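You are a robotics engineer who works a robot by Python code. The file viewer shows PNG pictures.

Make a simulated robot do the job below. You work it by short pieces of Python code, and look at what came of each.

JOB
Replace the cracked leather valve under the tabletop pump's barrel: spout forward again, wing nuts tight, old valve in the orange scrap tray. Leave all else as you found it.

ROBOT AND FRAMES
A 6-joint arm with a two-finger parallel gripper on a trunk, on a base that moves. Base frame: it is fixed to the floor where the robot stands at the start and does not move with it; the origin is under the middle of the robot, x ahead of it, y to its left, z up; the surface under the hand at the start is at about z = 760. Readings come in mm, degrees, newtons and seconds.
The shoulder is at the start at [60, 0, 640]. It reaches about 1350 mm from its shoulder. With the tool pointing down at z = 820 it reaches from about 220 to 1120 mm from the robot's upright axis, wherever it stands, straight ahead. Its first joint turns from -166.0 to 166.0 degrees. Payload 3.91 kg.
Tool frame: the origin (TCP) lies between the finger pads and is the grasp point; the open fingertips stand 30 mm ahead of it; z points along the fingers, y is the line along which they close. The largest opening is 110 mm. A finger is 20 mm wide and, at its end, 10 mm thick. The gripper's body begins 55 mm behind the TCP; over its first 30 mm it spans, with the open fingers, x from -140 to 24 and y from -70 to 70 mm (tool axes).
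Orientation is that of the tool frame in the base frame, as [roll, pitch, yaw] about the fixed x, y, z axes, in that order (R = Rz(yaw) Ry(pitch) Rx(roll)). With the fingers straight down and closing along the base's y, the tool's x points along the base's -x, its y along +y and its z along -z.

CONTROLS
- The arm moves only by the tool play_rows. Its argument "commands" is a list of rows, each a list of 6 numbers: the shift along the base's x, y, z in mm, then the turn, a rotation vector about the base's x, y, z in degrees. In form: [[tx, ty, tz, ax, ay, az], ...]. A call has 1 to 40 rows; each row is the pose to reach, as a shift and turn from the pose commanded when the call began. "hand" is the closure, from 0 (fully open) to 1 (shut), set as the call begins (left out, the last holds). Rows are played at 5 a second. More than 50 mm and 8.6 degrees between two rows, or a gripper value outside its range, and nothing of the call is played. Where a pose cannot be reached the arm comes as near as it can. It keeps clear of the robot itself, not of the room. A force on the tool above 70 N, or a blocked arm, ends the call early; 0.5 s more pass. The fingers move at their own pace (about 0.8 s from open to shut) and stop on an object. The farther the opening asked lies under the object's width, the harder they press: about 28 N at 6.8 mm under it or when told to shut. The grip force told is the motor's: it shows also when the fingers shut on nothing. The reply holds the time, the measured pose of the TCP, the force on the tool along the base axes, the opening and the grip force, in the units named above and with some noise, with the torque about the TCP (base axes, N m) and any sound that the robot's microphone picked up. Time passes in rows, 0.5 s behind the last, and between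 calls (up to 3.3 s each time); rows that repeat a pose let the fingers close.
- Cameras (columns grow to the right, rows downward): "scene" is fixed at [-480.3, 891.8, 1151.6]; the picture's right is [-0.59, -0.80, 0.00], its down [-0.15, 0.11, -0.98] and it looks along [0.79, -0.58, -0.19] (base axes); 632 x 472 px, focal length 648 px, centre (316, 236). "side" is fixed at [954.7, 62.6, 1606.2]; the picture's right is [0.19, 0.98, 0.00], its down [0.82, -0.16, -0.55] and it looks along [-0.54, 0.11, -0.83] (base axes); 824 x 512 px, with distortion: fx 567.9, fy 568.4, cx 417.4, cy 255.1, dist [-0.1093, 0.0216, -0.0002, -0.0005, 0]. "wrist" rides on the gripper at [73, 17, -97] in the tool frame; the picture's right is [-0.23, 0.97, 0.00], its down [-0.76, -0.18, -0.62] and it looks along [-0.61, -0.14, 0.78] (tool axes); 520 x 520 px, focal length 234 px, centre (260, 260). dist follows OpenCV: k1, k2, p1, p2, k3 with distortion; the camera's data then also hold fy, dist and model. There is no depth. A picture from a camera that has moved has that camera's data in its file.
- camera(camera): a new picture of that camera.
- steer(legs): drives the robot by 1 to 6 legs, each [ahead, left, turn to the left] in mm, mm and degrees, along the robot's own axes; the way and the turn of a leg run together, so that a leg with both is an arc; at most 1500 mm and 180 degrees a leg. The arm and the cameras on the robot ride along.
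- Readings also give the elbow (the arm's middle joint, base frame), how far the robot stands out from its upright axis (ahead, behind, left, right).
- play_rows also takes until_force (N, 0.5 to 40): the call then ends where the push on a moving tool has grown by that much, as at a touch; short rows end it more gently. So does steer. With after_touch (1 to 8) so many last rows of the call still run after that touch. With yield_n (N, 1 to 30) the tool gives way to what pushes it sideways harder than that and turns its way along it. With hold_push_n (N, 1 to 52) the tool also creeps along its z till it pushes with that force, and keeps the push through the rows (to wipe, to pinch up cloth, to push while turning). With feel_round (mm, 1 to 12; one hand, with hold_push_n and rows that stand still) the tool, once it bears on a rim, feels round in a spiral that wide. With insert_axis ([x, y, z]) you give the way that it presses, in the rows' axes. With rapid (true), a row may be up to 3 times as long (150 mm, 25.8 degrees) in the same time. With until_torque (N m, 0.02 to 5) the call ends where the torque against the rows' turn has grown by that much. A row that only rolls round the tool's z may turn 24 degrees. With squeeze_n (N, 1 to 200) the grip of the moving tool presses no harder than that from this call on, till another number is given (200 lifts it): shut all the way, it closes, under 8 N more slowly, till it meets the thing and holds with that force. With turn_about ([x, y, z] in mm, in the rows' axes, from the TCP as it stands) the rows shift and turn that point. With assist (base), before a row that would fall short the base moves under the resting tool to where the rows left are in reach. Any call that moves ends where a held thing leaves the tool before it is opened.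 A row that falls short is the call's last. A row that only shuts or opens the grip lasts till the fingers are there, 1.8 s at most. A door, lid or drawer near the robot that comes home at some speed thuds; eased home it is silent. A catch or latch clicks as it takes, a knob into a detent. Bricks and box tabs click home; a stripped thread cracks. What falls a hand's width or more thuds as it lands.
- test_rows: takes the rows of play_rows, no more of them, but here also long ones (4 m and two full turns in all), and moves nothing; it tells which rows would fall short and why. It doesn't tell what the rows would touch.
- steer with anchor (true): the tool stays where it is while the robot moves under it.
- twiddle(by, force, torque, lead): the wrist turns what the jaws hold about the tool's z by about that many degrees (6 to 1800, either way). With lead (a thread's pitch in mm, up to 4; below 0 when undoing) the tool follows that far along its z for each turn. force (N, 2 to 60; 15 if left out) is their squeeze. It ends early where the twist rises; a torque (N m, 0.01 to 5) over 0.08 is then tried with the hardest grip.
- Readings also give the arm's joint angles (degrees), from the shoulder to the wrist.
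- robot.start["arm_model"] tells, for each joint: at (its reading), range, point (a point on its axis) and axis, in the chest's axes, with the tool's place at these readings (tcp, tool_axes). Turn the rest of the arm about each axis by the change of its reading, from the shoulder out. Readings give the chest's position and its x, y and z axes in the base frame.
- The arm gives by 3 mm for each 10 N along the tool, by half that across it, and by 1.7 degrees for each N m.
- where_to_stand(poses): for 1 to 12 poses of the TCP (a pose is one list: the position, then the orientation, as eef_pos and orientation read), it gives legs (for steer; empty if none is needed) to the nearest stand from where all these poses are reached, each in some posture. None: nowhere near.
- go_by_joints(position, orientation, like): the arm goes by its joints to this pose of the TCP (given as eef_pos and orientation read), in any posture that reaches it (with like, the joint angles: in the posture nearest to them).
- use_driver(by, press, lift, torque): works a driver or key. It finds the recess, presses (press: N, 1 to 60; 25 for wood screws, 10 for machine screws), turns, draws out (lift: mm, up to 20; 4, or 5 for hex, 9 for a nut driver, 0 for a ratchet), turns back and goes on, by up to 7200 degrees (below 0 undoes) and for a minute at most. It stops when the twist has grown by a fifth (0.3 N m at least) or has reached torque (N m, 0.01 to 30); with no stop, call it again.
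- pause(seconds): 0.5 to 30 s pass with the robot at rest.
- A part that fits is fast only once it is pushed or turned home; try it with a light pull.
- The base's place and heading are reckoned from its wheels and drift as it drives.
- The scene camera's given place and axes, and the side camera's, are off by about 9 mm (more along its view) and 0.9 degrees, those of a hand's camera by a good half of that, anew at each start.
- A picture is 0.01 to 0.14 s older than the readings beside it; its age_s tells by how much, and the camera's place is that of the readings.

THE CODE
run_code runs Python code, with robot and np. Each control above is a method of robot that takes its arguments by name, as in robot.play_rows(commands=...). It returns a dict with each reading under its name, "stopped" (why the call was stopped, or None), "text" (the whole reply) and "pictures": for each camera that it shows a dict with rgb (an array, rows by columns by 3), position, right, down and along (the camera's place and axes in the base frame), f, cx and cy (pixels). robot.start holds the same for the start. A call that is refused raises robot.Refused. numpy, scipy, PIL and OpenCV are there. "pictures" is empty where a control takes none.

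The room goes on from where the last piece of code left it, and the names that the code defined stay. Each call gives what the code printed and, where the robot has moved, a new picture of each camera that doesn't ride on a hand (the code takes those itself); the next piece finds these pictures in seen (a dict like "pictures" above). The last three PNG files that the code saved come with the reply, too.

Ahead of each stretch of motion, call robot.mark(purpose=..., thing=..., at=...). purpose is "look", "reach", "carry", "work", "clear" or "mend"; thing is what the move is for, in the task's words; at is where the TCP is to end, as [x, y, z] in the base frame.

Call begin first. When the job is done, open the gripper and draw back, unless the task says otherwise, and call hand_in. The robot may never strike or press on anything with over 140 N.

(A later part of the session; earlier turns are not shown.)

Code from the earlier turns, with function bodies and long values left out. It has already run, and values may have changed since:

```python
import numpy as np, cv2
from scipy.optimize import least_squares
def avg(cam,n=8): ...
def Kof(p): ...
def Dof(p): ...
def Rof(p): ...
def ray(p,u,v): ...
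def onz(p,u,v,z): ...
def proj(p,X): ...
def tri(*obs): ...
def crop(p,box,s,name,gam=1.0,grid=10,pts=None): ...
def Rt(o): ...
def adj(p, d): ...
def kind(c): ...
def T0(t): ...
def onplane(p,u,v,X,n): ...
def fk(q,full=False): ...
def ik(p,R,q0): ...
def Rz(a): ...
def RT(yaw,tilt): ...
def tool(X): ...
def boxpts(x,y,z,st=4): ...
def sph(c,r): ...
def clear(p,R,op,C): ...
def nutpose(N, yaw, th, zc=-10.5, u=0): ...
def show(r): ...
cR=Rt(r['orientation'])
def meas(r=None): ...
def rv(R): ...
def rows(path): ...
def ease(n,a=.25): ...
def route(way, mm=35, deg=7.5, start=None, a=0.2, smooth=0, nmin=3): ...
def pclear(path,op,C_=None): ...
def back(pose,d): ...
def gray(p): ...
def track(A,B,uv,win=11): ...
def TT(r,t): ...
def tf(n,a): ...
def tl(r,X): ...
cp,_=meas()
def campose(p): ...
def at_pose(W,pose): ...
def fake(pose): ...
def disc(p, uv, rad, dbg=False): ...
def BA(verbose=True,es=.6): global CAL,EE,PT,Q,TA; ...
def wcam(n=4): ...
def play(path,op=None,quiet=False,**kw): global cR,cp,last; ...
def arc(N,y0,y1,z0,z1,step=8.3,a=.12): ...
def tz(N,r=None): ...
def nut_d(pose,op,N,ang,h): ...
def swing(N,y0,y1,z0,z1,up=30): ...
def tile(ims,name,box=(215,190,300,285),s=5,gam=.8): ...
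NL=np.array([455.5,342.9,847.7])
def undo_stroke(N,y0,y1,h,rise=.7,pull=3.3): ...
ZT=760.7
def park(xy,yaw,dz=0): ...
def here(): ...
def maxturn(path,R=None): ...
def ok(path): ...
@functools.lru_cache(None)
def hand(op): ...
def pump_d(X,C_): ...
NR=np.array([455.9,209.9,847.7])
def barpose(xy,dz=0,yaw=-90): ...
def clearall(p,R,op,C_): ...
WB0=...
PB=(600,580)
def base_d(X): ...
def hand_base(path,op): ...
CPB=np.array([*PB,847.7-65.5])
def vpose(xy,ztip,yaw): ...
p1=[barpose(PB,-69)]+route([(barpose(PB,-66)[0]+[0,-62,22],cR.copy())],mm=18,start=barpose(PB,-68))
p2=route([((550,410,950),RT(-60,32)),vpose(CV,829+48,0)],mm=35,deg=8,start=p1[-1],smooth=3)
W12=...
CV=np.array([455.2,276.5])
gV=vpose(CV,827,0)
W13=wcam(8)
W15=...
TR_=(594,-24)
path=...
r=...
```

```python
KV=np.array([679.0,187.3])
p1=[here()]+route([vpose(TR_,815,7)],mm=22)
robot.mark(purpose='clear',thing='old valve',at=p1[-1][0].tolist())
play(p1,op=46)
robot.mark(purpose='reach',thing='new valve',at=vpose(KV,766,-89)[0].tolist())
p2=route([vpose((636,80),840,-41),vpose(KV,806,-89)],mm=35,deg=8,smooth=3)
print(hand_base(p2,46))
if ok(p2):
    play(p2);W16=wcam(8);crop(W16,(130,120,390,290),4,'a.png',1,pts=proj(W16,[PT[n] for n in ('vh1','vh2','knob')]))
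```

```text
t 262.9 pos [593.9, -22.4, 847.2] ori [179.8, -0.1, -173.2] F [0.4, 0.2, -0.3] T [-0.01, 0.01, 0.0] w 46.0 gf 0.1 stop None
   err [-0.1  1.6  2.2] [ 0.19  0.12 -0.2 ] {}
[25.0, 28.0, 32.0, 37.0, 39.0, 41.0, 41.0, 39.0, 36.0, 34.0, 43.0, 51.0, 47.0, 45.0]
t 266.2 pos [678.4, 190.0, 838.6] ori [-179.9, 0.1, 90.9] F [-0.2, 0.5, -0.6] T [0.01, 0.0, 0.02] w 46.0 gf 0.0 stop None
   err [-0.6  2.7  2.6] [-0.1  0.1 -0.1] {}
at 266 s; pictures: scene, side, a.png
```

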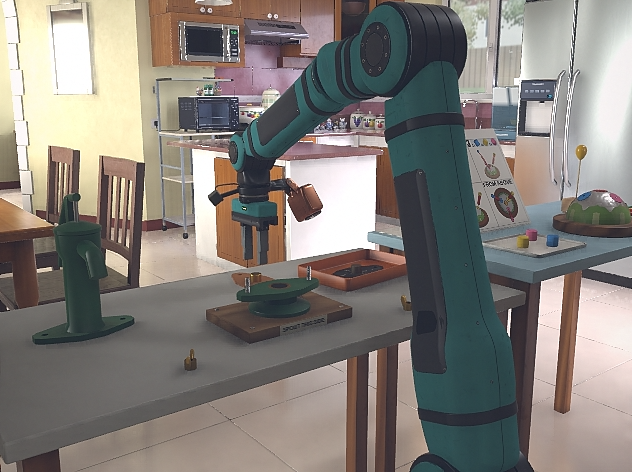

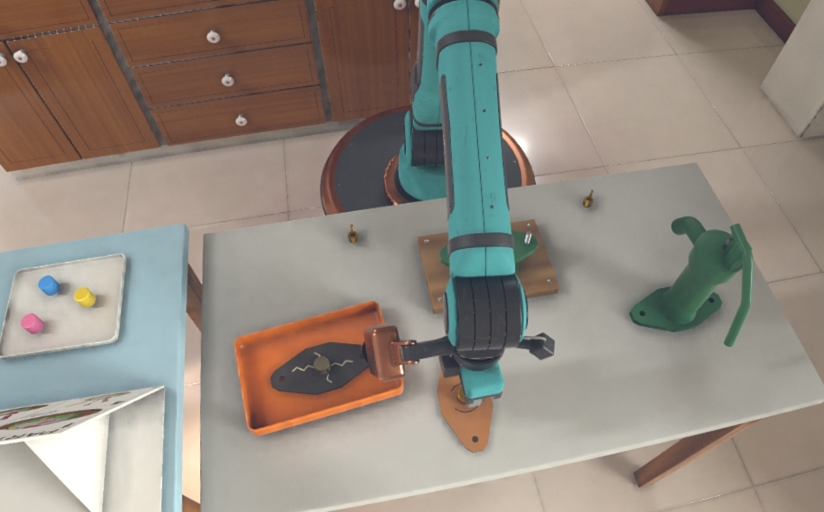

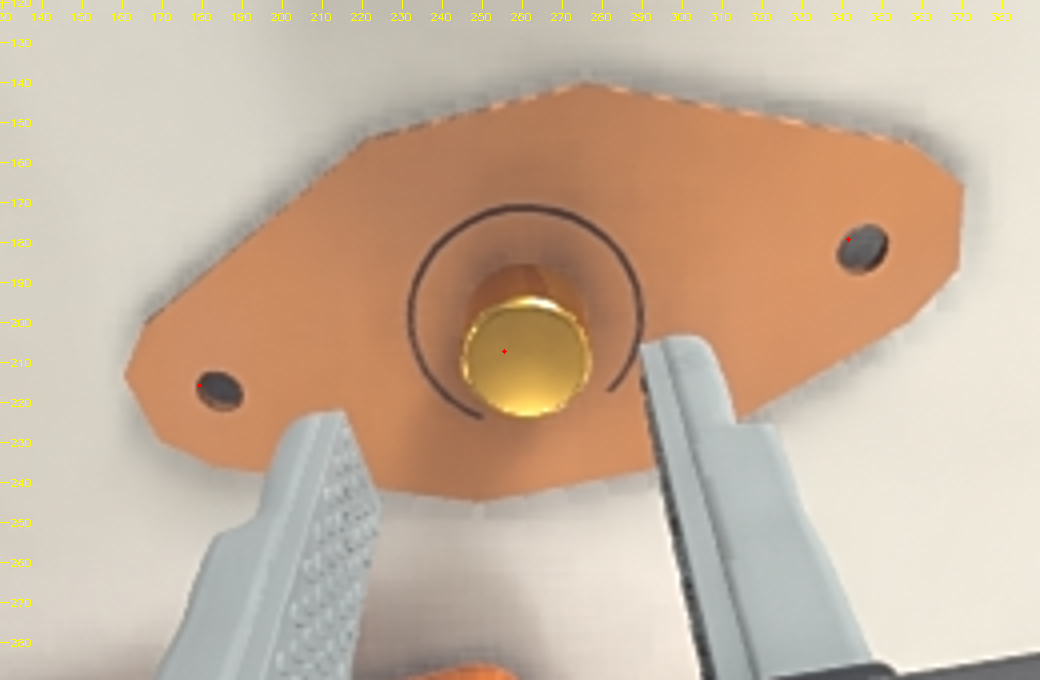

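```python
def hole(p,uv,rad=14):
    im=cv2.resize(p['rgb'][int(uv[1])-rad:int(uv[1])+rad,int(uv[0])-rad:int(uv[0])+rad],None,fx=8,fy=8,interpolation=cv2.INTER_CUBIC).astype(float)
    f=im[...,0]-im[...,2];bg=np.median(np.r_[f[0],f[-1],f[:,0],f[:,-1]]);m=(f<(bg+f[rad*8,rad*8])/2).astype(np.uint8)
    cs,_=cv2.findContours(m,cv2.RETR_EXTERNAL,cv2.CHAIN_APPROX_NONE);c=max(cs,key=lambda c:cv2.pointPolygonTest(c,(rad*8.,rad*8.),True));e=cv2.fitEllipse(c)
    return np.array([int(uv[0])-rad+(e[0][0]+.5)/8-.5,int(uv[1])-rad+(e[0][1]+.5)/8-.5])
from scipy.optimize import brentq
def pair(p,a,b,z0,L=130):
    z=brentq(lambda z:np.linalg.norm(onz(p,*a,z)-onz(p,*b,z))-L,z0-30,z0+30);A,B=onz(p,*a,z),onz(p,*b,z)
    return (A+B)/2,np.degrees(np.arctan2(*(B-A)[[1,0]]))-90
a,b=hole(W16,(184,217)),hole(W16,(345,181));m,ang=pair(W16,a,b,763);print(a,b,m,ang)
print('old valve in hand',pair(W15,(165.1,243.4),(357.9,202.2),855),W15['pose'][0])
print('studs W12',pair(W12,(175.6,222),(345.8,184.8),847),'W13',pair(W13,(154.8,262.3),(368.3,218.5),847))
KV=m[:2];gN=vpose(KV,m[2]+4,ang)
r=play(route([gN],mm=13));W17=wcam(8)
a,b=hole(W17,(165,243)),hole(W17,(358,202));print(a,b,pair(W17,a,b,763),cp)
crop(W17,(120,130,400,300),4,'a.png',1,pts=[a,b])
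```

```text
[184.59 216.88] [345.27 181.63] [682.49 184.85 762.16] -89.14927904781915
old valve in hand (array([455.99, 276.5 , 853.59]), np.float64(0.3534888512584615)) [455.2 276.5 888. ]
studs W12 (array([455.37, 276.82, 845.36]), np.float64(-0.08123399619491067)) W13 (array([456.63, 275.76, 842.33]), np.float64(0.5201233529917175))
t 267.7 pos [680.0, 186.4, 798.8] ori [-179.8, 0.1, 91.0] F [0.9, 0.4, -0.1] T [0.0, -0.01, 0.0] w 46.0 gf 0.1 stop None
   err [-2.49  1.55  2.64] [-0.1   0.2   0.15] {}
[165.86 241.87] [359.84 202.51] (array([683.65, 184.39, 761.81]), np.float64(-89.47372511341355)) [682.49 184.85 796.16]
at 268 s; pictures: scene, side, a.png
```

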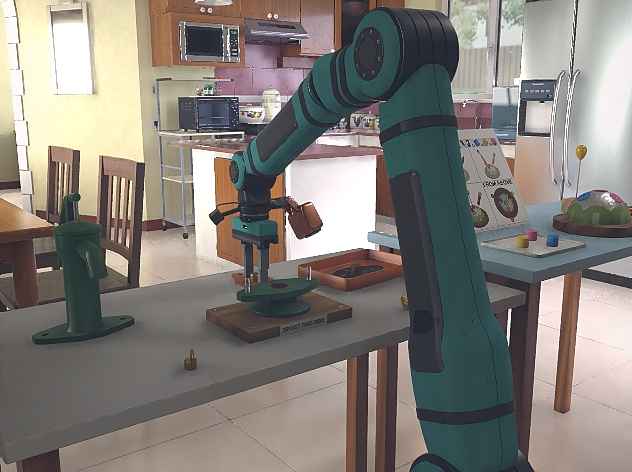

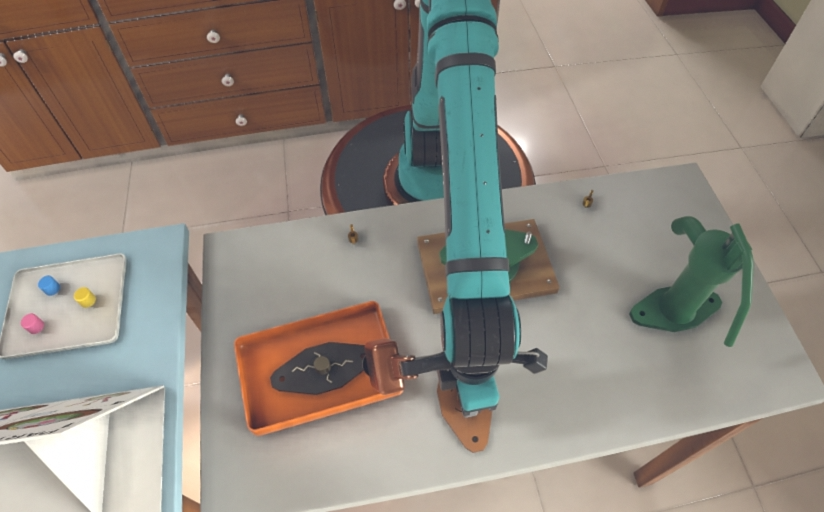

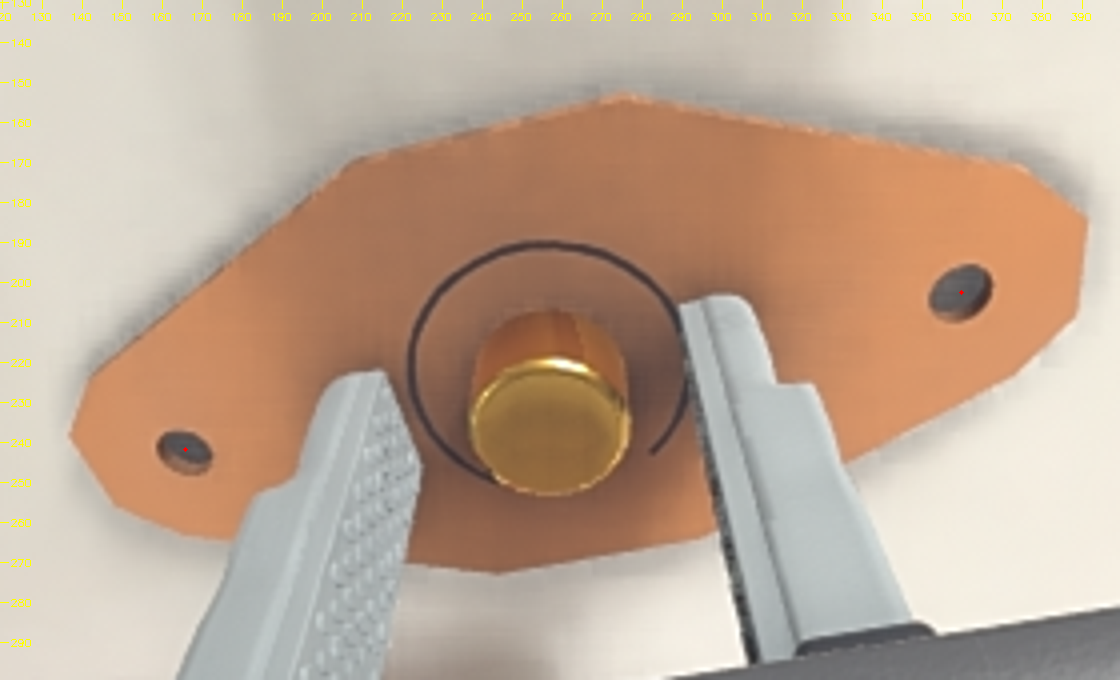

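```python
r=play([here()],op=0,squeeze_n=18);W18=wcam(8)
a,b=hole(W18,(165,243)),hole(W18,(358,202));m,ang=pair(W18,a,b,763);print(a,b,m-cp,ang)
yaw_now=np.degrees(np.arctan2(-cR[1,0],-cR[0,0]));off=Rz(-yaw_now)@(m-cp);dang=ang-yaw_now
mo,ao=pair(W15,(165.1,243.4),(357.9,202.2),855)
yv=ao-dang;XV=(mo-Rz(yv)@off)[:2];print(yv,XV,off)
robot.mark(purpose='carry',thing='new valve',at=vpose(XV,827,yv)[0].tolist())
path=route([vpose(KV,815,yaw_now),vpose((630,207),872,-68),vpose((500,258),882,-14),vpose(XV,876,yv),vpose(XV,857,yv)],mm=30,deg=8,smooth=1.2)
print([tuple(p.round(0).tolist()) for p,R in path])
if 22<r['grip_width']<25 and ok(path):
    play(path);W19=wcam(8);SC19=avg('scene')
    tile([W15,W19],'a.png',(100,40,400,300),2,.7);crop(W19,(120,130,400,300),4,'b.png',.8);crop(SC19,(225,235,330,320),9,'c.png',.5)
    for n in ('sNL','sNR','tNL','tNR'):
        uv=tuple(proj(W15,PT[n]));uv2=track(W15,W19,uv,21);print(n,np.array(uv2)-uv,onz(W19,*uv2,PT[n][2])-PT[n])
```

```text
t 268.8 pos [680.6, 185.8, 799.6] ori [-179.7, 0.1, 91.0] F [0.7, -0.9, 0.5] T [-0.02, -0.07, -0.03] w 23.9 gf 16.8 stop None
   err [-1.89  0.95  3.44] [-0.1   0.3   0.15] {'mean force': [0.07, -0.09, 0.38]}
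[164.27 241.09] [358.14 201.59] [  0.2    0.23 -34.64] -89.46567186640097
0.6698816698402652 [456.22 276.29] [ -0.22   0.21 -34.64]
[(682.0, 185.0, 805.0), (682.0, 185.0, 823.0), (674.0, 189.0, 847.0), (659.0, 195.0, 870.0), (640.0, 203.0, 889.0), (621.0, 211.0, 900.0), (602.0, 218.0, 904.0), (583.0, 226.0, 906.0), (564.0, 233.0, 907.0), (545.0, 240.0, 909.0), (526.0, 248.0, 910.0), (506.0, 256.0, 911.0), (484.0, 265.0, 909.0), (466.0, 272.0, 903.0), (456.0, 276.0, 896.0), (456.0, 276.0, 887.0)]
t 273.1 pos [456.4, 279.3, 889.6] ori [180.0, 0.1, -179.5] F [0.2, -0.7, -1.0] T [0.01, -0.02, -0.02] w 23.8 gf 16.2 stop None
   err [0.18 3.01 2.6 ] [ 0.   -0.1  -0.17] {}
sNL [-0.8  -3.08] [-1.94 -1.91  0.  ]
sNR [-4.14 -3.3 ] [-0.8  -2.21  0.  ]
tNL [-0.05 -3.53] [-1.97 -1.73  0.  ]
tNR [-4.43 -3.97] [-0.81 -2.09  0.  ]
at 273 s; pictures: scene, side, a.png, b.png, c.png
```

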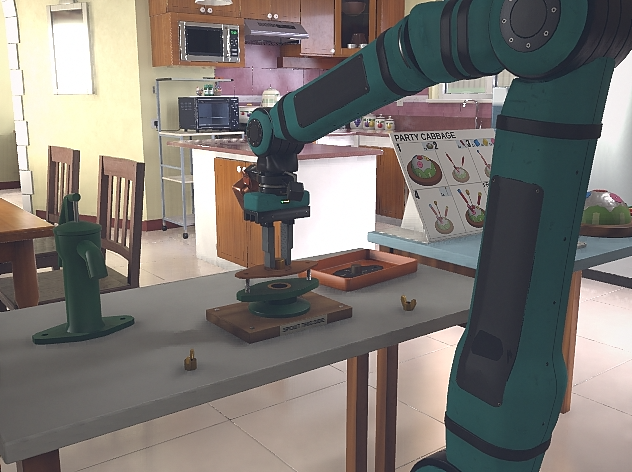

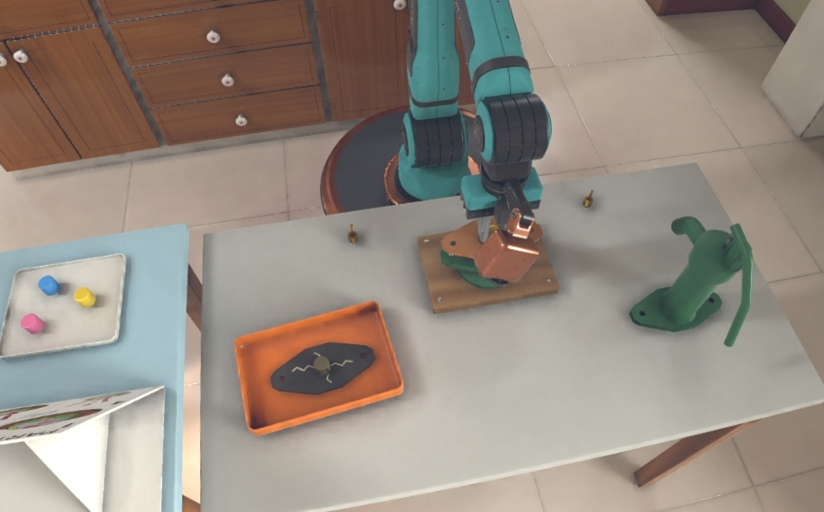

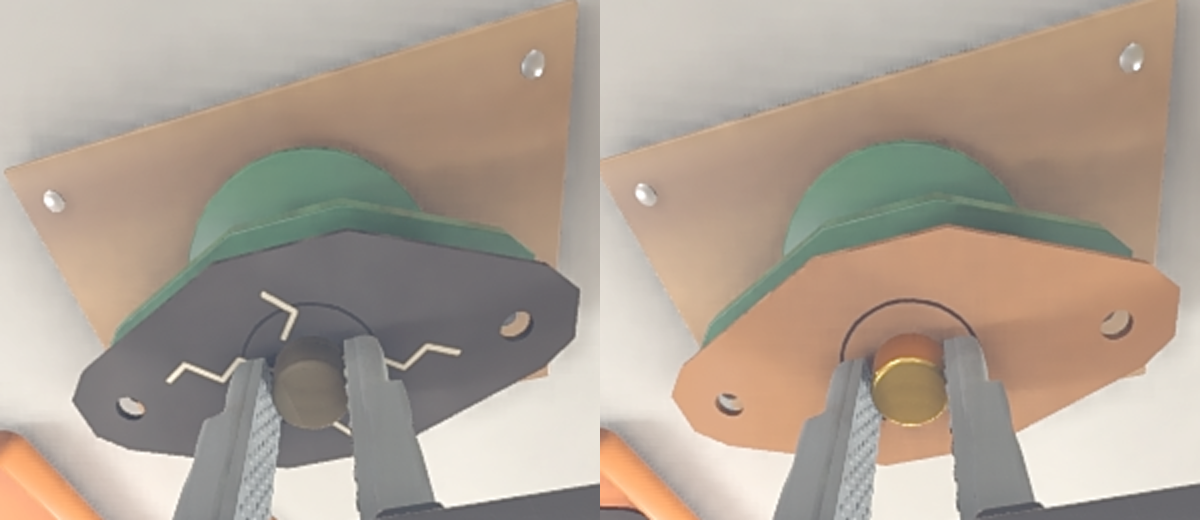

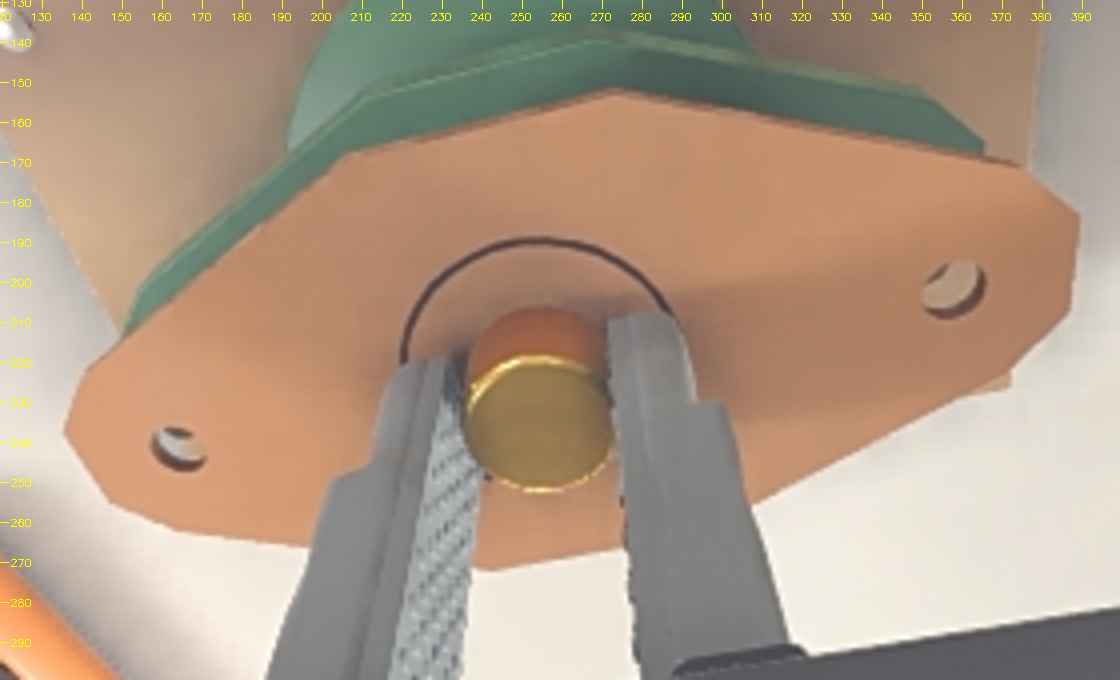

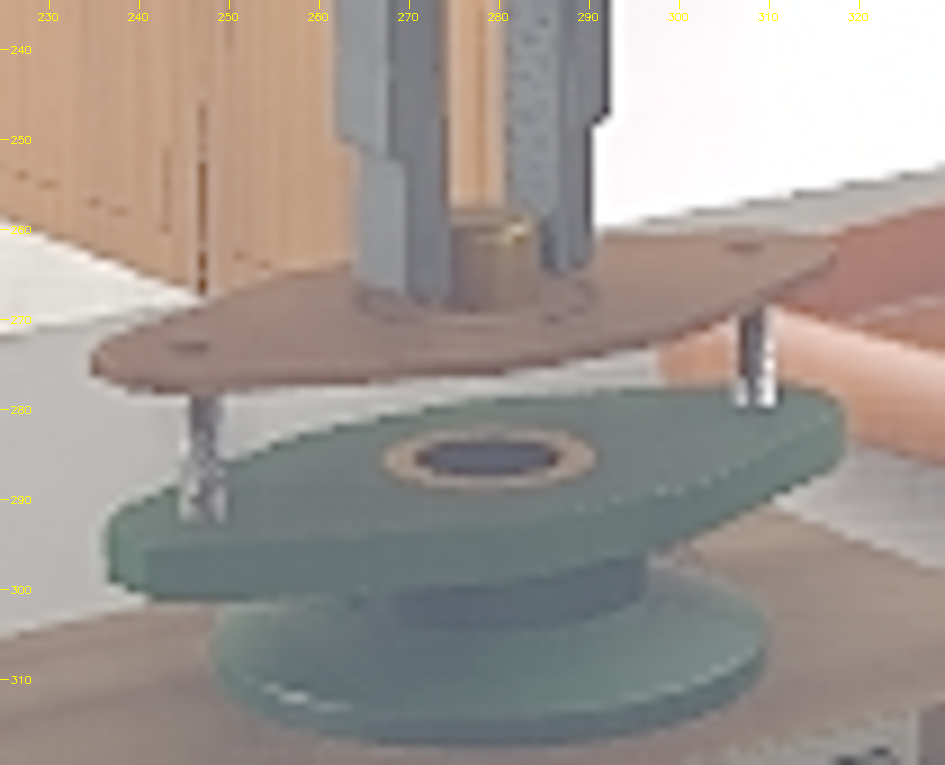

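```python
def plane_H(A,B,z):
    X=np.array([[400,200,z],[520,200,z],[520,360,z],[400,360,z]],float)
    return cv2.getPerspectiveTransform(proj(A,X).astype(np.float32),proj(B,X).astype(np.float32))
def match(a,b,uv,win=7,srch=6):
    u,v=int(round(uv[0])),int(round(uv[1]))
    if min(u,v)<win+srch or max(u,v)>519-win-srch: return None,0
    up=lambda im:cv2.resize(im.astype(np.float32),None,fx=6,fy=6,interpolation=cv2.INTER_CUBIC)
    T=up(a[v-win:v+win+1,u-win:u+win+1]);I=up(b[v-win-srch:v+win+srch+1,u-win-srch:u+win+srch+1])
    m=cv2.matchTemplate(I,T,cv2.TM_CCOEFF_NORMED);_,s,_,l=cv2.minMaxLoc(m);return np.array(uv)+np.array(l)/6-srch,s
def reloc(A,B,feats,smin=.9):
    Bq=B
    for it in range(2):
        X=[];U=[];N=[]
        for n,(uv,z) in feats.items():
            x=onz(A,*uv,z);wa=cv2.warpPerspective(A['rgb'],plane_H(A,Bq,z),(520,520),flags=cv2.INTER_CUBIC)
            u,s=match(wa,B['rgb'],proj(Bq,x))
            if s>smin: X.append(x);U.append(u);N.append((n,round(s,2)))
        sol=least_squares(lambda d:np.r_[((proj(adj(B,d),X)-U)/.25).ravel(),d/[3,3,3,.3,.3,.3]],np.zeros(6),loss='soft_l1');Bq=adj(B,sol.x)
    print(N,np.abs(proj(Bq,X)-U).max(1),sol.x)
    # maps points of A's frame to B's commanded frame
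    return lambda x:(np.array(x)-Bq['position'])@Rof(Bq).T@Rof(B)+B['position']
dz=-2.2
F12=dict(tNL=((378,38.5),778.9+dz),tNR=((112.5,120),778.9+dz),sNL=((358,69),780+dz),sNR=((135,134.5),780+dz),tFL=((367.8,217.3),778.9+dz),sFL=((356.5,209.5),780+dz),tray=((108,246),ZT+dz+3),bh=((470,241),771+dz),bfl=((450,240),766+dz))
def studs_in(B):
    f=reloc(W12,B,F12);a,b=f(onz(W12,175.6,222,845.36)),f(onz(W12,345.8,184.8,845.36));return a,b
for nm,B in (('13',W13),('15',W15),('19',W19)):
    a,b=studs_in(B);print(nm,a,b,proj(B,[a,b]).ravel(),proj(B,[a-[0,0,23],b-[0,0,23]]).ravel())
print('old holes',onz(W15,165.1,243.4,853.59),onz(W15,357.9,202.2,853.59))
ha,hb=(164.4,241.6),(358.1,201.7);m,ang=pair(W19,ha,hb,853);print('new holes',onz(W19,*ha,m[2]),onz(W19,*hb,m[2]))
circ=lambda c,r:[c+[r*np.cos(t),r*np.sin(t),0] for t in np.linspace(0,6.28,24)]
crop(W19,(145,222,185,262),14,'a.png',.8,pts=proj(W19,circ(a,3.7)));crop(W19,(338,180,378,220),14,'b.png',.8,pts=proj(W19,circ(b,3.7)))
```

```text
[('tNL', 0.98), ('tNR', 0.95), ('sNL', 0.92), ('sNR', 0.98), ('tFL', 0.97), ('sFL', 0.97), ('tray', 0.99), ('bh', 0.99)] [0.12 0.04 0.05 0.13 0.06 0.39 0.1  0.07] [ 0.07  0.44 -1.85  0.04 -0.04  0.07]
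13 [456.23 211.62 843.72] [456.23 341.62 843.66] [154.47 262.24 370.81 219.64] [165.99 241.67 357.06 201.78]
[('tNL', 0.99), ('tNR', 0.97), ('sNL', 0.93), ('sNR', 0.98), ('tray', 1.0), ('bh', 1.0), ('bfl', 0.98)] [0.13 0.   0.21 0.   0.01 0.11 0.05] [-0.32  0.17 -1.16  0.12  0.15 -0.24]
15 [455.81 211.64 844.49] [456.63 341.64 844.5 ] [168.86 235.63 353.46 197.64] [177.56 220.18 343.48 184.61]
[('tNL', 0.98), ('tNR', 0.99), ('sNL', 0.98), ('sNR', 0.99), ('tFL', 0.95), ('tray', 0.99), ('bh', 0.99), ('bfl', 0.98)] [0.06 0.27 0.12 0.06 0.35 0.14 0.03 0.03] [ 1.44  0.2  -0.59 -0.11  0.04  0.14]
19 [454.96 210.25 844.74] [454.95 340.25 844.52] [165.12 233.84 352.12 195.9 ] [174.3  218.37 342.18 182.92]
old holes [456.39 211.5  853.59] [455.59 341.5  853.59]
new holes [456.75 211.45 852.46] [455.61 341.44 852.46]
at 273 s; pictures: a.png, b.png
```

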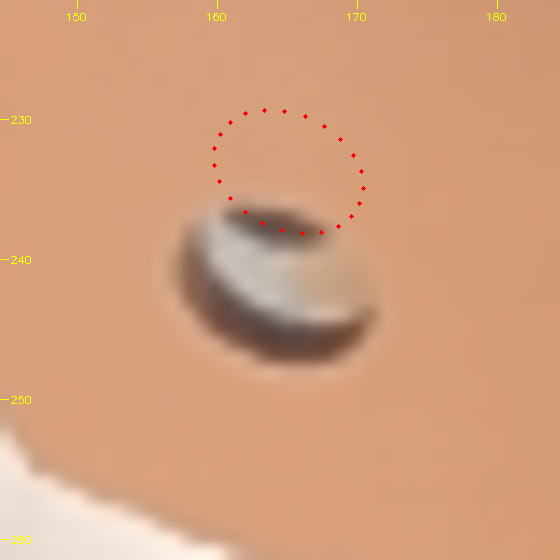

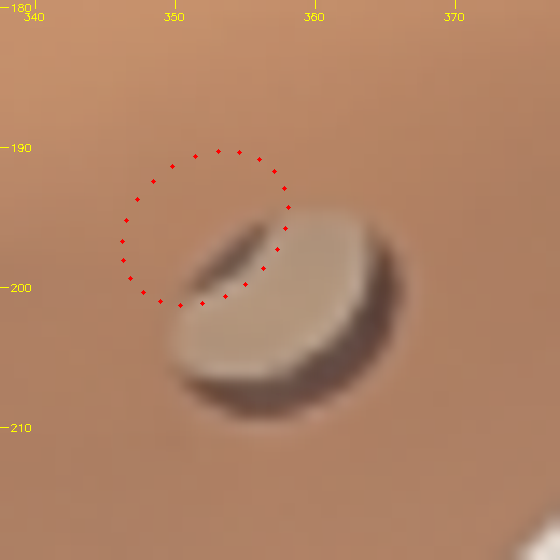

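```python
XV=XV+[-1.25,-1.25];yv-=.4
play([vpose(XV,855,yv),vpose(XV,853.5,yv),vpose(XV,853.5,yv)]);W20=wcam(8)
a,b=studs_in(W20);m,ang=pair(W20,ha,hb,850);print('studs',a,b,'holes',onz(W20,*ha,m[2]),onz(W20,*hb,m[2]))
crop(W20,(145,222,185,262),14,'a.png',.8,pts=proj(W20,circ(a,3.7)));crop(W20,(338,180,378,220),14,'b.png',.8,pts=proj(W20,circ(b,3.7)))
```

```text
t 273.9 pos [453.6, 276.9, 885.8] ori [180.0, 0.1, -179.5] F [-0.7, 1.0, -1.1] T [0.01, -0.03, 0.0] w 23.8 gf 15.9 stop None
   err [-1.37  1.86  2.3 ] [ 0.   -0.1   0.23] {}
[('tNL', 0.99), ('tNR', 0.97), ('sNL', 0.94), ('sNR', 0.99), ('tFL', 0.98), ('tray', 1.0), ('bh', 1.0), ('bfl', 0.97)] [0.01 0.2  0.01 0.14 0.14 0.13 0.02 0.02] [-0.76  0.43 -0.46  0.03  0.34 -0.16]
studs [454.89 211.73 844.96] [455.83 341.73 844.57] holes [455.05 210.2  848.96] [454.81 340.2  848.96]
at 274 s; pictures: scene, side, a.png, b.png
```

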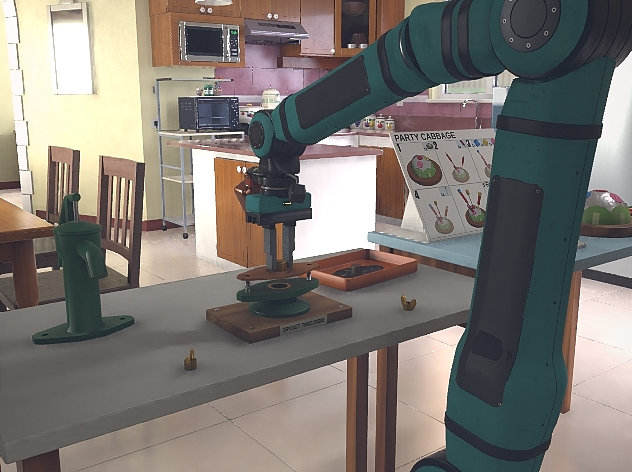

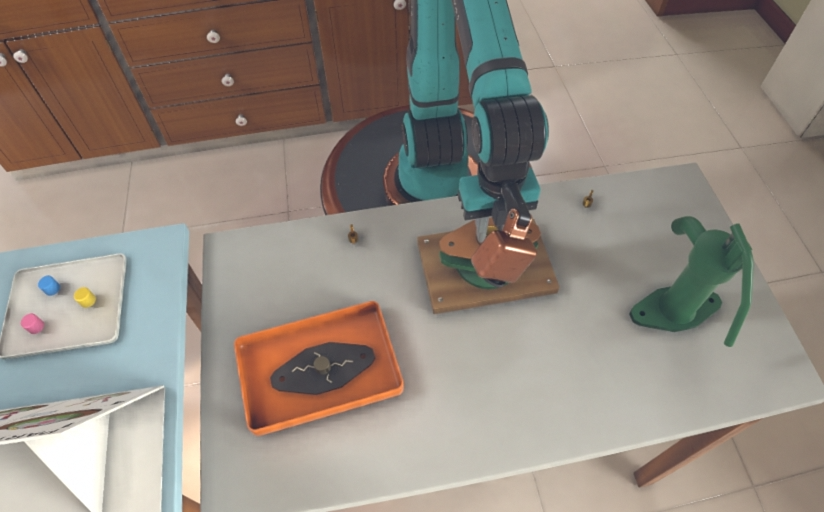

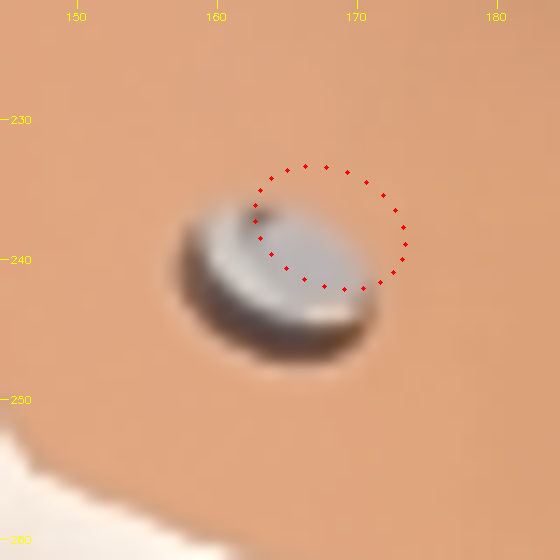

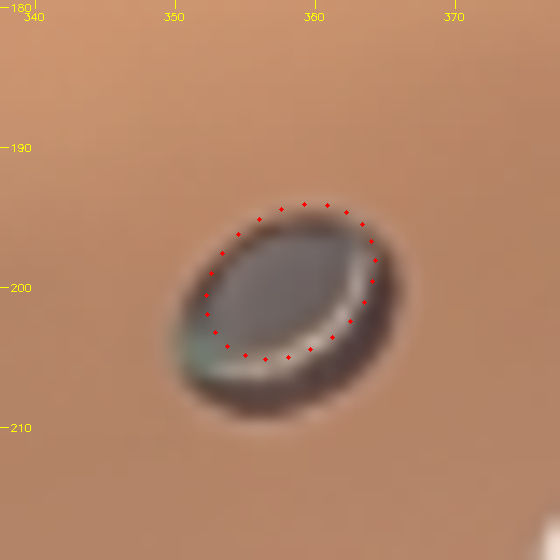

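```python
r=robot.pause(seconds=.5);show(r);W21=wcam(8)
a,b=studs_in(W21);m,ang=pair(W21,ha,hb,850);print('studs',a,b,'holes',onz(W21,*ha,m[2]),onz(W21,*hb,m[2]))
```

```text
t 274.4 pos [453.5, 276.9, 885.9] ori [180.0, 0.1, -179.5] F [-0.7, -1.0, -0.6] T [-0.03, 0.0, 0.01] w 23.8 gf 16.1 stop None
[('tNL', 0.99), ('tNR', 0.98), ('sNL', 0.94), ('sNR', 0.99), ('tFL', 0.98), ('tray', 1.0), ('bh', 1.0), ('bfl', 0.97)] [0.01 0.2  0.01 0.12 0.1  0.11 0.03 0.13] [-0.52  0.35 -0.54 -0.01  0.32 -0.19]
studs [454.86 211.57 844.85] [455.82 341.56 844.57] holes [455.05 210.2  848.96] [454.81 340.2  848.96]
at 274 s; pictures: scene, side
```

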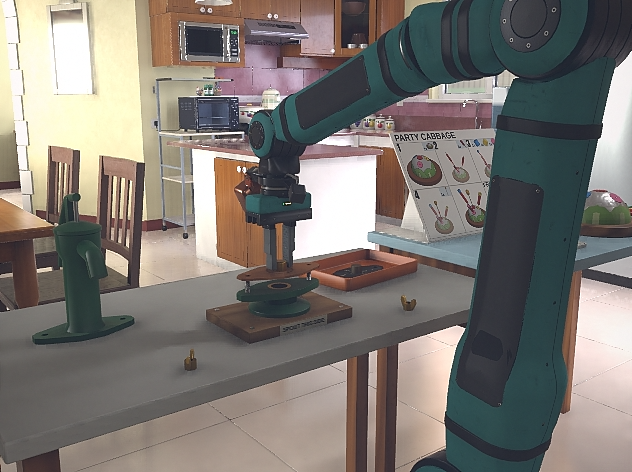

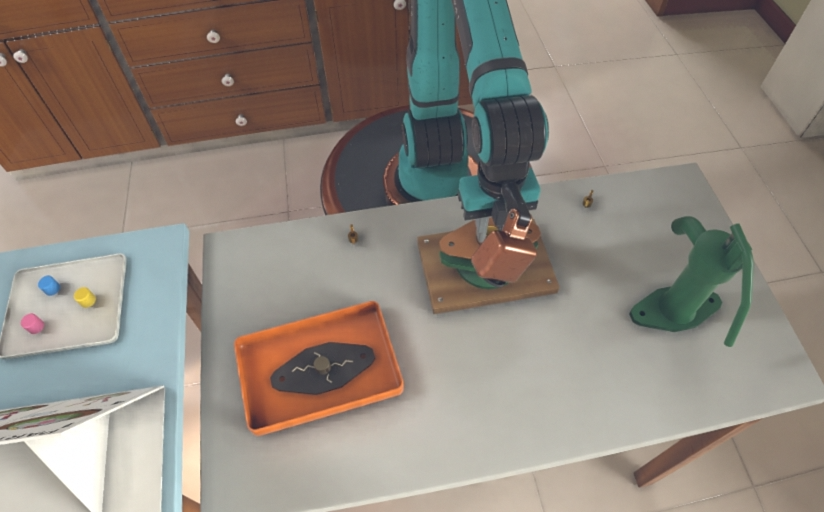

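```python
def valve_err():
    W=wcam(8);a,b=studs_in(W);m,ang=pair(W,ha,hb,cp[2]-35);A,B=onz(W,*ha,m[2]),onz(W,*hb,m[2]);print('stud-hole',a-A,b-B)
    crop(W,(145,222,185,272),12,'a.png',.8,pts=proj(W,circ(a,3.7)));crop(W,(338,180,378,230),12,'b.png',.8,pts=proj(W,circ(b,3.7)))
    return (a-A)[:2],(b-B)[:2],W
XV=XV+[.4,1.2];yv-=.4
play([vpose(XV,853.5,yv)]*3);e1,e2,W=valve_err()
if max(np.linalg.norm(e1),np.linalg.norm(e2))<.9:
    r=play([vpose(XV,z,yv) for z in (852,850,848,848)]);e1,e2,W=valve_err()
```

```text
t 275.1 pos [455.1, 278.0, 886.7] ori [179.9, 0.0, 179.9] F [-0.5, -0.3, -0.4] T [0.01, 0.02, 0.01] w 23.8 gf 16.0 stop None
   err [-0.27  1.76  3.2 ] [ 0.1  -0.    0.03] {'mean force': [-0.39, -0.17, -0.65]}
[('tNL', 0.99), ('tNR', 0.96), ('sNL', 0.96), ('sNR', 0.99), ('tFL', 0.98), ('tray', 1.0), ('bh', 0.99), ('bfl', 0.97)] [0.06 0.02 0.12 0.02 0.06 0.09 0.08 0.09] [ 0.    0.29 -0.24  0.    0.22 -0.13]
stud-hole [-0.19 -0.08 -3.85] [-0.14 -0.08 -4.05]
t 276.1 pos [454.4, 277.6, 881.3] ori [179.9, 0.1, 179.9] F [0.0, 0.3, -0.4] T [0.06, -0.02, 0.0] w 23.8 gf 15.9 stop None
   err [-0.97  1.36  3.3 ] [ 0.1  -0.1   0.03] {}
[('tNL', 0.99), ('tNR', 0.97), ('sNL', 0.94), ('sNR', 0.98), ('tFL', 0.99), ('tray', 0.99), ('bh', 0.99), ('bfl', 0.96)] [0.15 0.05 0.11 0.15 0.16 0.07 0.14 0.02] [ 0.27  0.47 -1.38 -0.03  0.21 -0.12]
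stud-hole [ 0.24 -0.43  0.58] [ 0.27 -0.43  0.39]
at 276 s; pictures: scene, side, a.png, b.png
```

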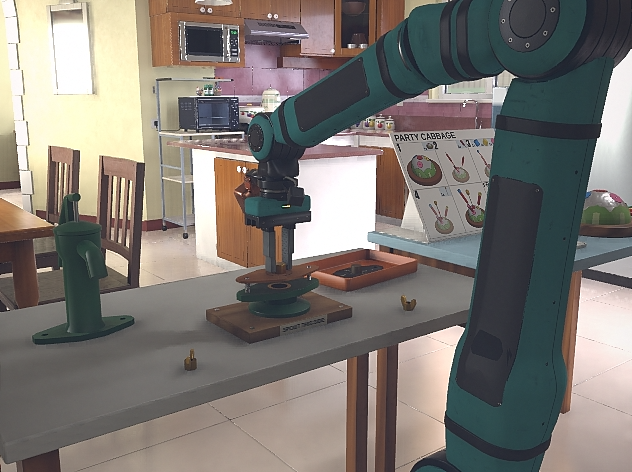

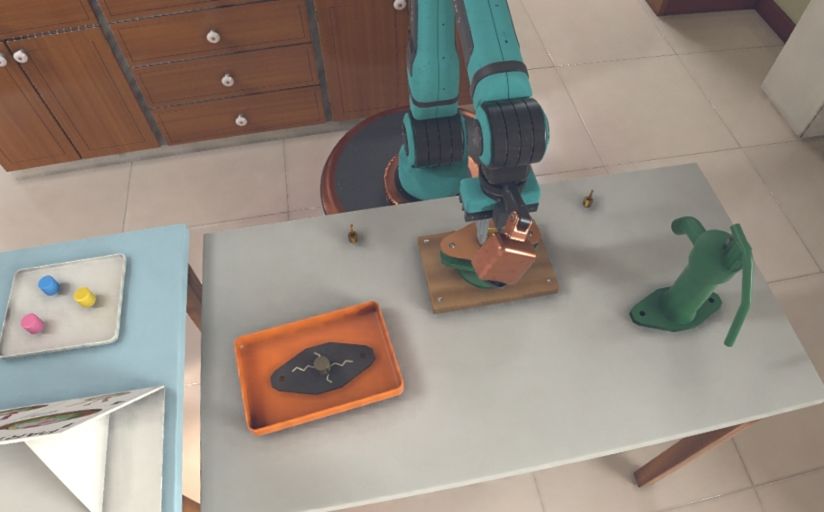

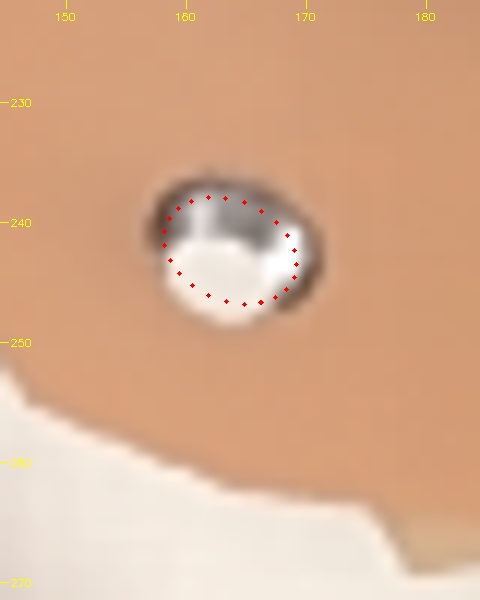

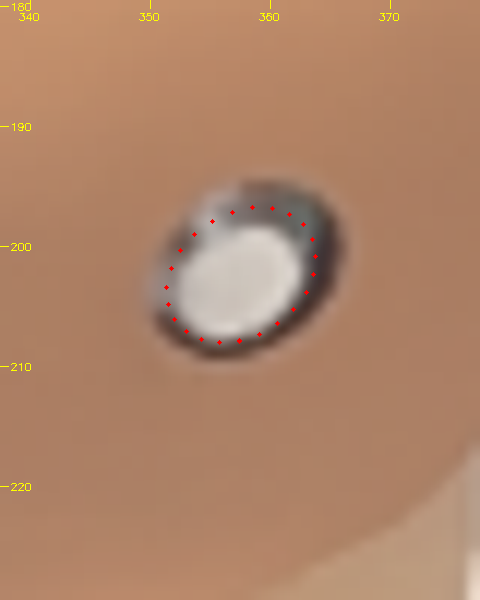

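```python
r=play([vpose(XV,z,yv) for z in (845,840,835,831,828.5,827,826.3)]);zv=826.3
while r['contact_force'][2]<1.5 and zv>824:
    zv-=1;r=play([vpose(XV,zv,yv)]*3)
W22=wcam(8);crop(W22,(120,130,400,300),4,'a.png',.8);crop(avg('scene'),(225,235,330,320),9,'c.png',.5)
```

```text
t 277.7 pos [454.4, 279.5, 860.6] ori [-179.9, 0.0, 179.9] F [0.8, -1.2, 4.4] T [-0.03, 0.02, 0.1] w 23.8 gf 16.2 stop None
   err [-0.97  3.26  4.3 ] [-0.1   0.    0.03] {}
at 278 s; pictures: scene, side, a.png, c.png
```

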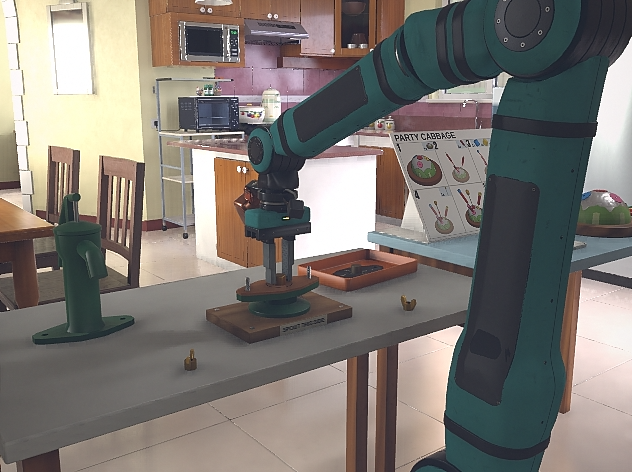

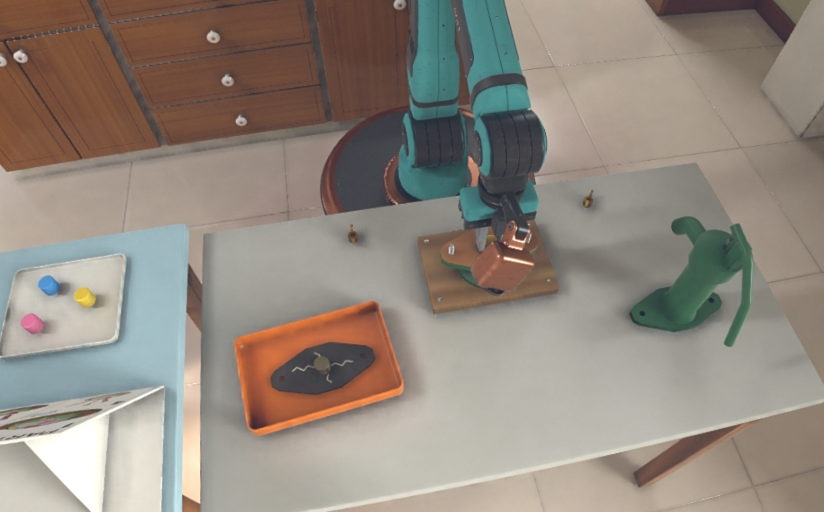

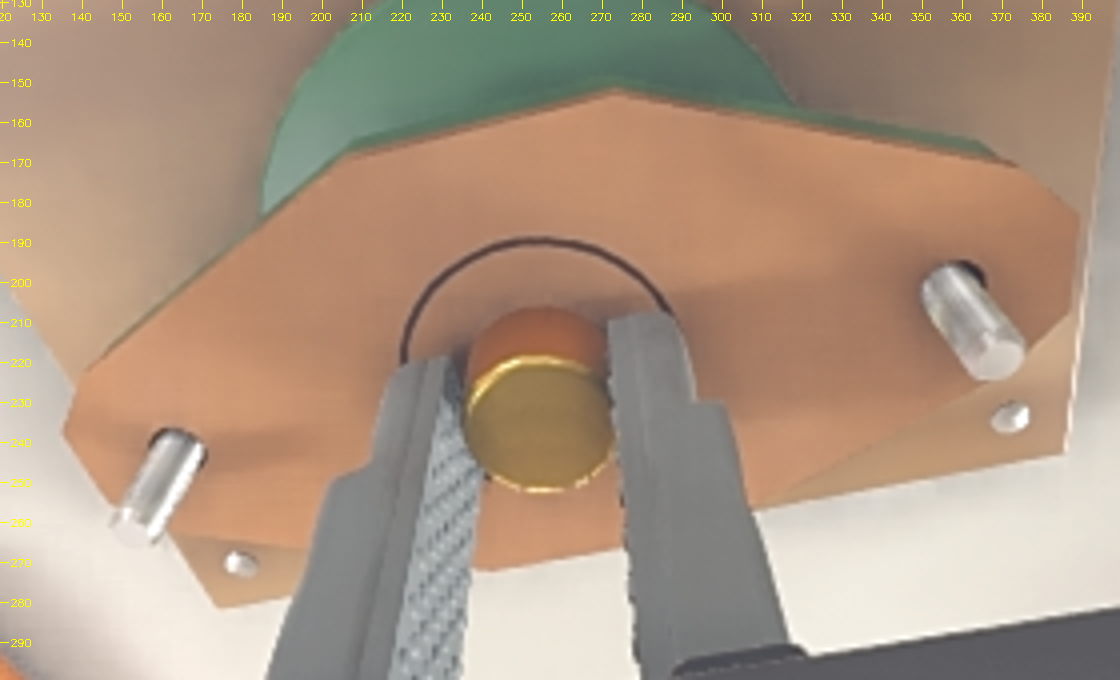

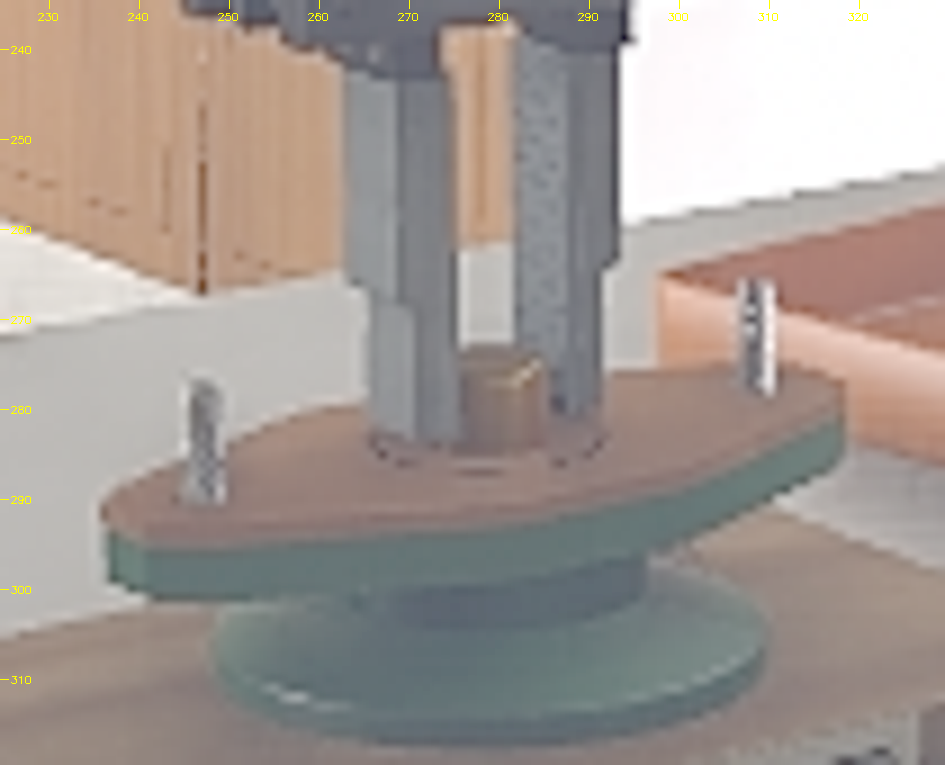

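```python
p1=[here()]+route([vpose(XV,872,yv)],mm=22)
gB2=barpose(PB,-65.5);pre=(gB2[0]+[0,-62,22],gB2[1])
p2=route([((545,405,960),RT(-58,30)),pre],mm=35,deg=8,start=p1[-1],smooth=3)
p2+=route([gB2],mm=16,start=pre)
print(hand_base(p2,78),pclear(p2,78,CPB))
robot.mark(purpose='clear',thing='new valve',at=p1[-1][0].tolist())
play(p1,op=50);W23=wcam(8)
if min(hand_base(p2,78))>18 and pclear(p2,78,CPB)[0]>6 and ok(p2):
    robot.mark(purpose='reach',thing="pump's barrel",at=gB2[0].tolist())
    play(p2,op=78,squeeze_n=200);WB6=wcam()
    pts=[(438,220),(192,130),(316,132),(256,130),(252,105),(67,236),(104,180),(452,106)]
    print([np.round(np.array(track(WB0,WB6,uv,21))-uv,1).tolist() for uv in pts])
    im=np.dstack([gray(WB0),gray(WB6),gray(WB6)]);crop(im,(0,0,520,330),2,'a.png',grid=20);crop(W23,(120,110,400,280),4,'b.png',.8)
```

```text
[24.0, 28.0, 33.0, 39.0, 45.0, 52.0, 58.0, 62.0, 65.0, 72.0, 84.0, 67.0, 48.0, 32.0, 25.0, 24.0, 27.0, 35.0, 37.0, 31.0, 28.0] (8.0, 'fing', 'barrel', 20)
t 279.8 pos [454.3, 276.4, 904.6] ori [-179.9, -0.1, 179.9] F [-0.1, -0.7, 0.6] T [0.02, 0.01, 0.02] w 49.7 gf 0.0 stop None
   err [-1.07  0.16  2.6 ] [-0.1   0.1   0.03] {}
t 284.4 pos [598.0, 567.3, 881.4] ori [-179.6, -57.8, 89.8] F [-0.2, -0.3, -0.3] T [-0.03, 0.0, -0.02] w 77.9 gf 0.0 stop None
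   err [-2.    1.72  2.89] [-0.2   0.21  0.14] {}
[[0.3, 2.3], [-9.2, -3.3], [-0.0, 4.5], [-17.7, -76.0], [0.3, 7.5], [-0.1, 2.5], [-0.4, 5.7], [0.6, 4.4]]
at 284 s; pictures: scene, side, a.png, b.png
```

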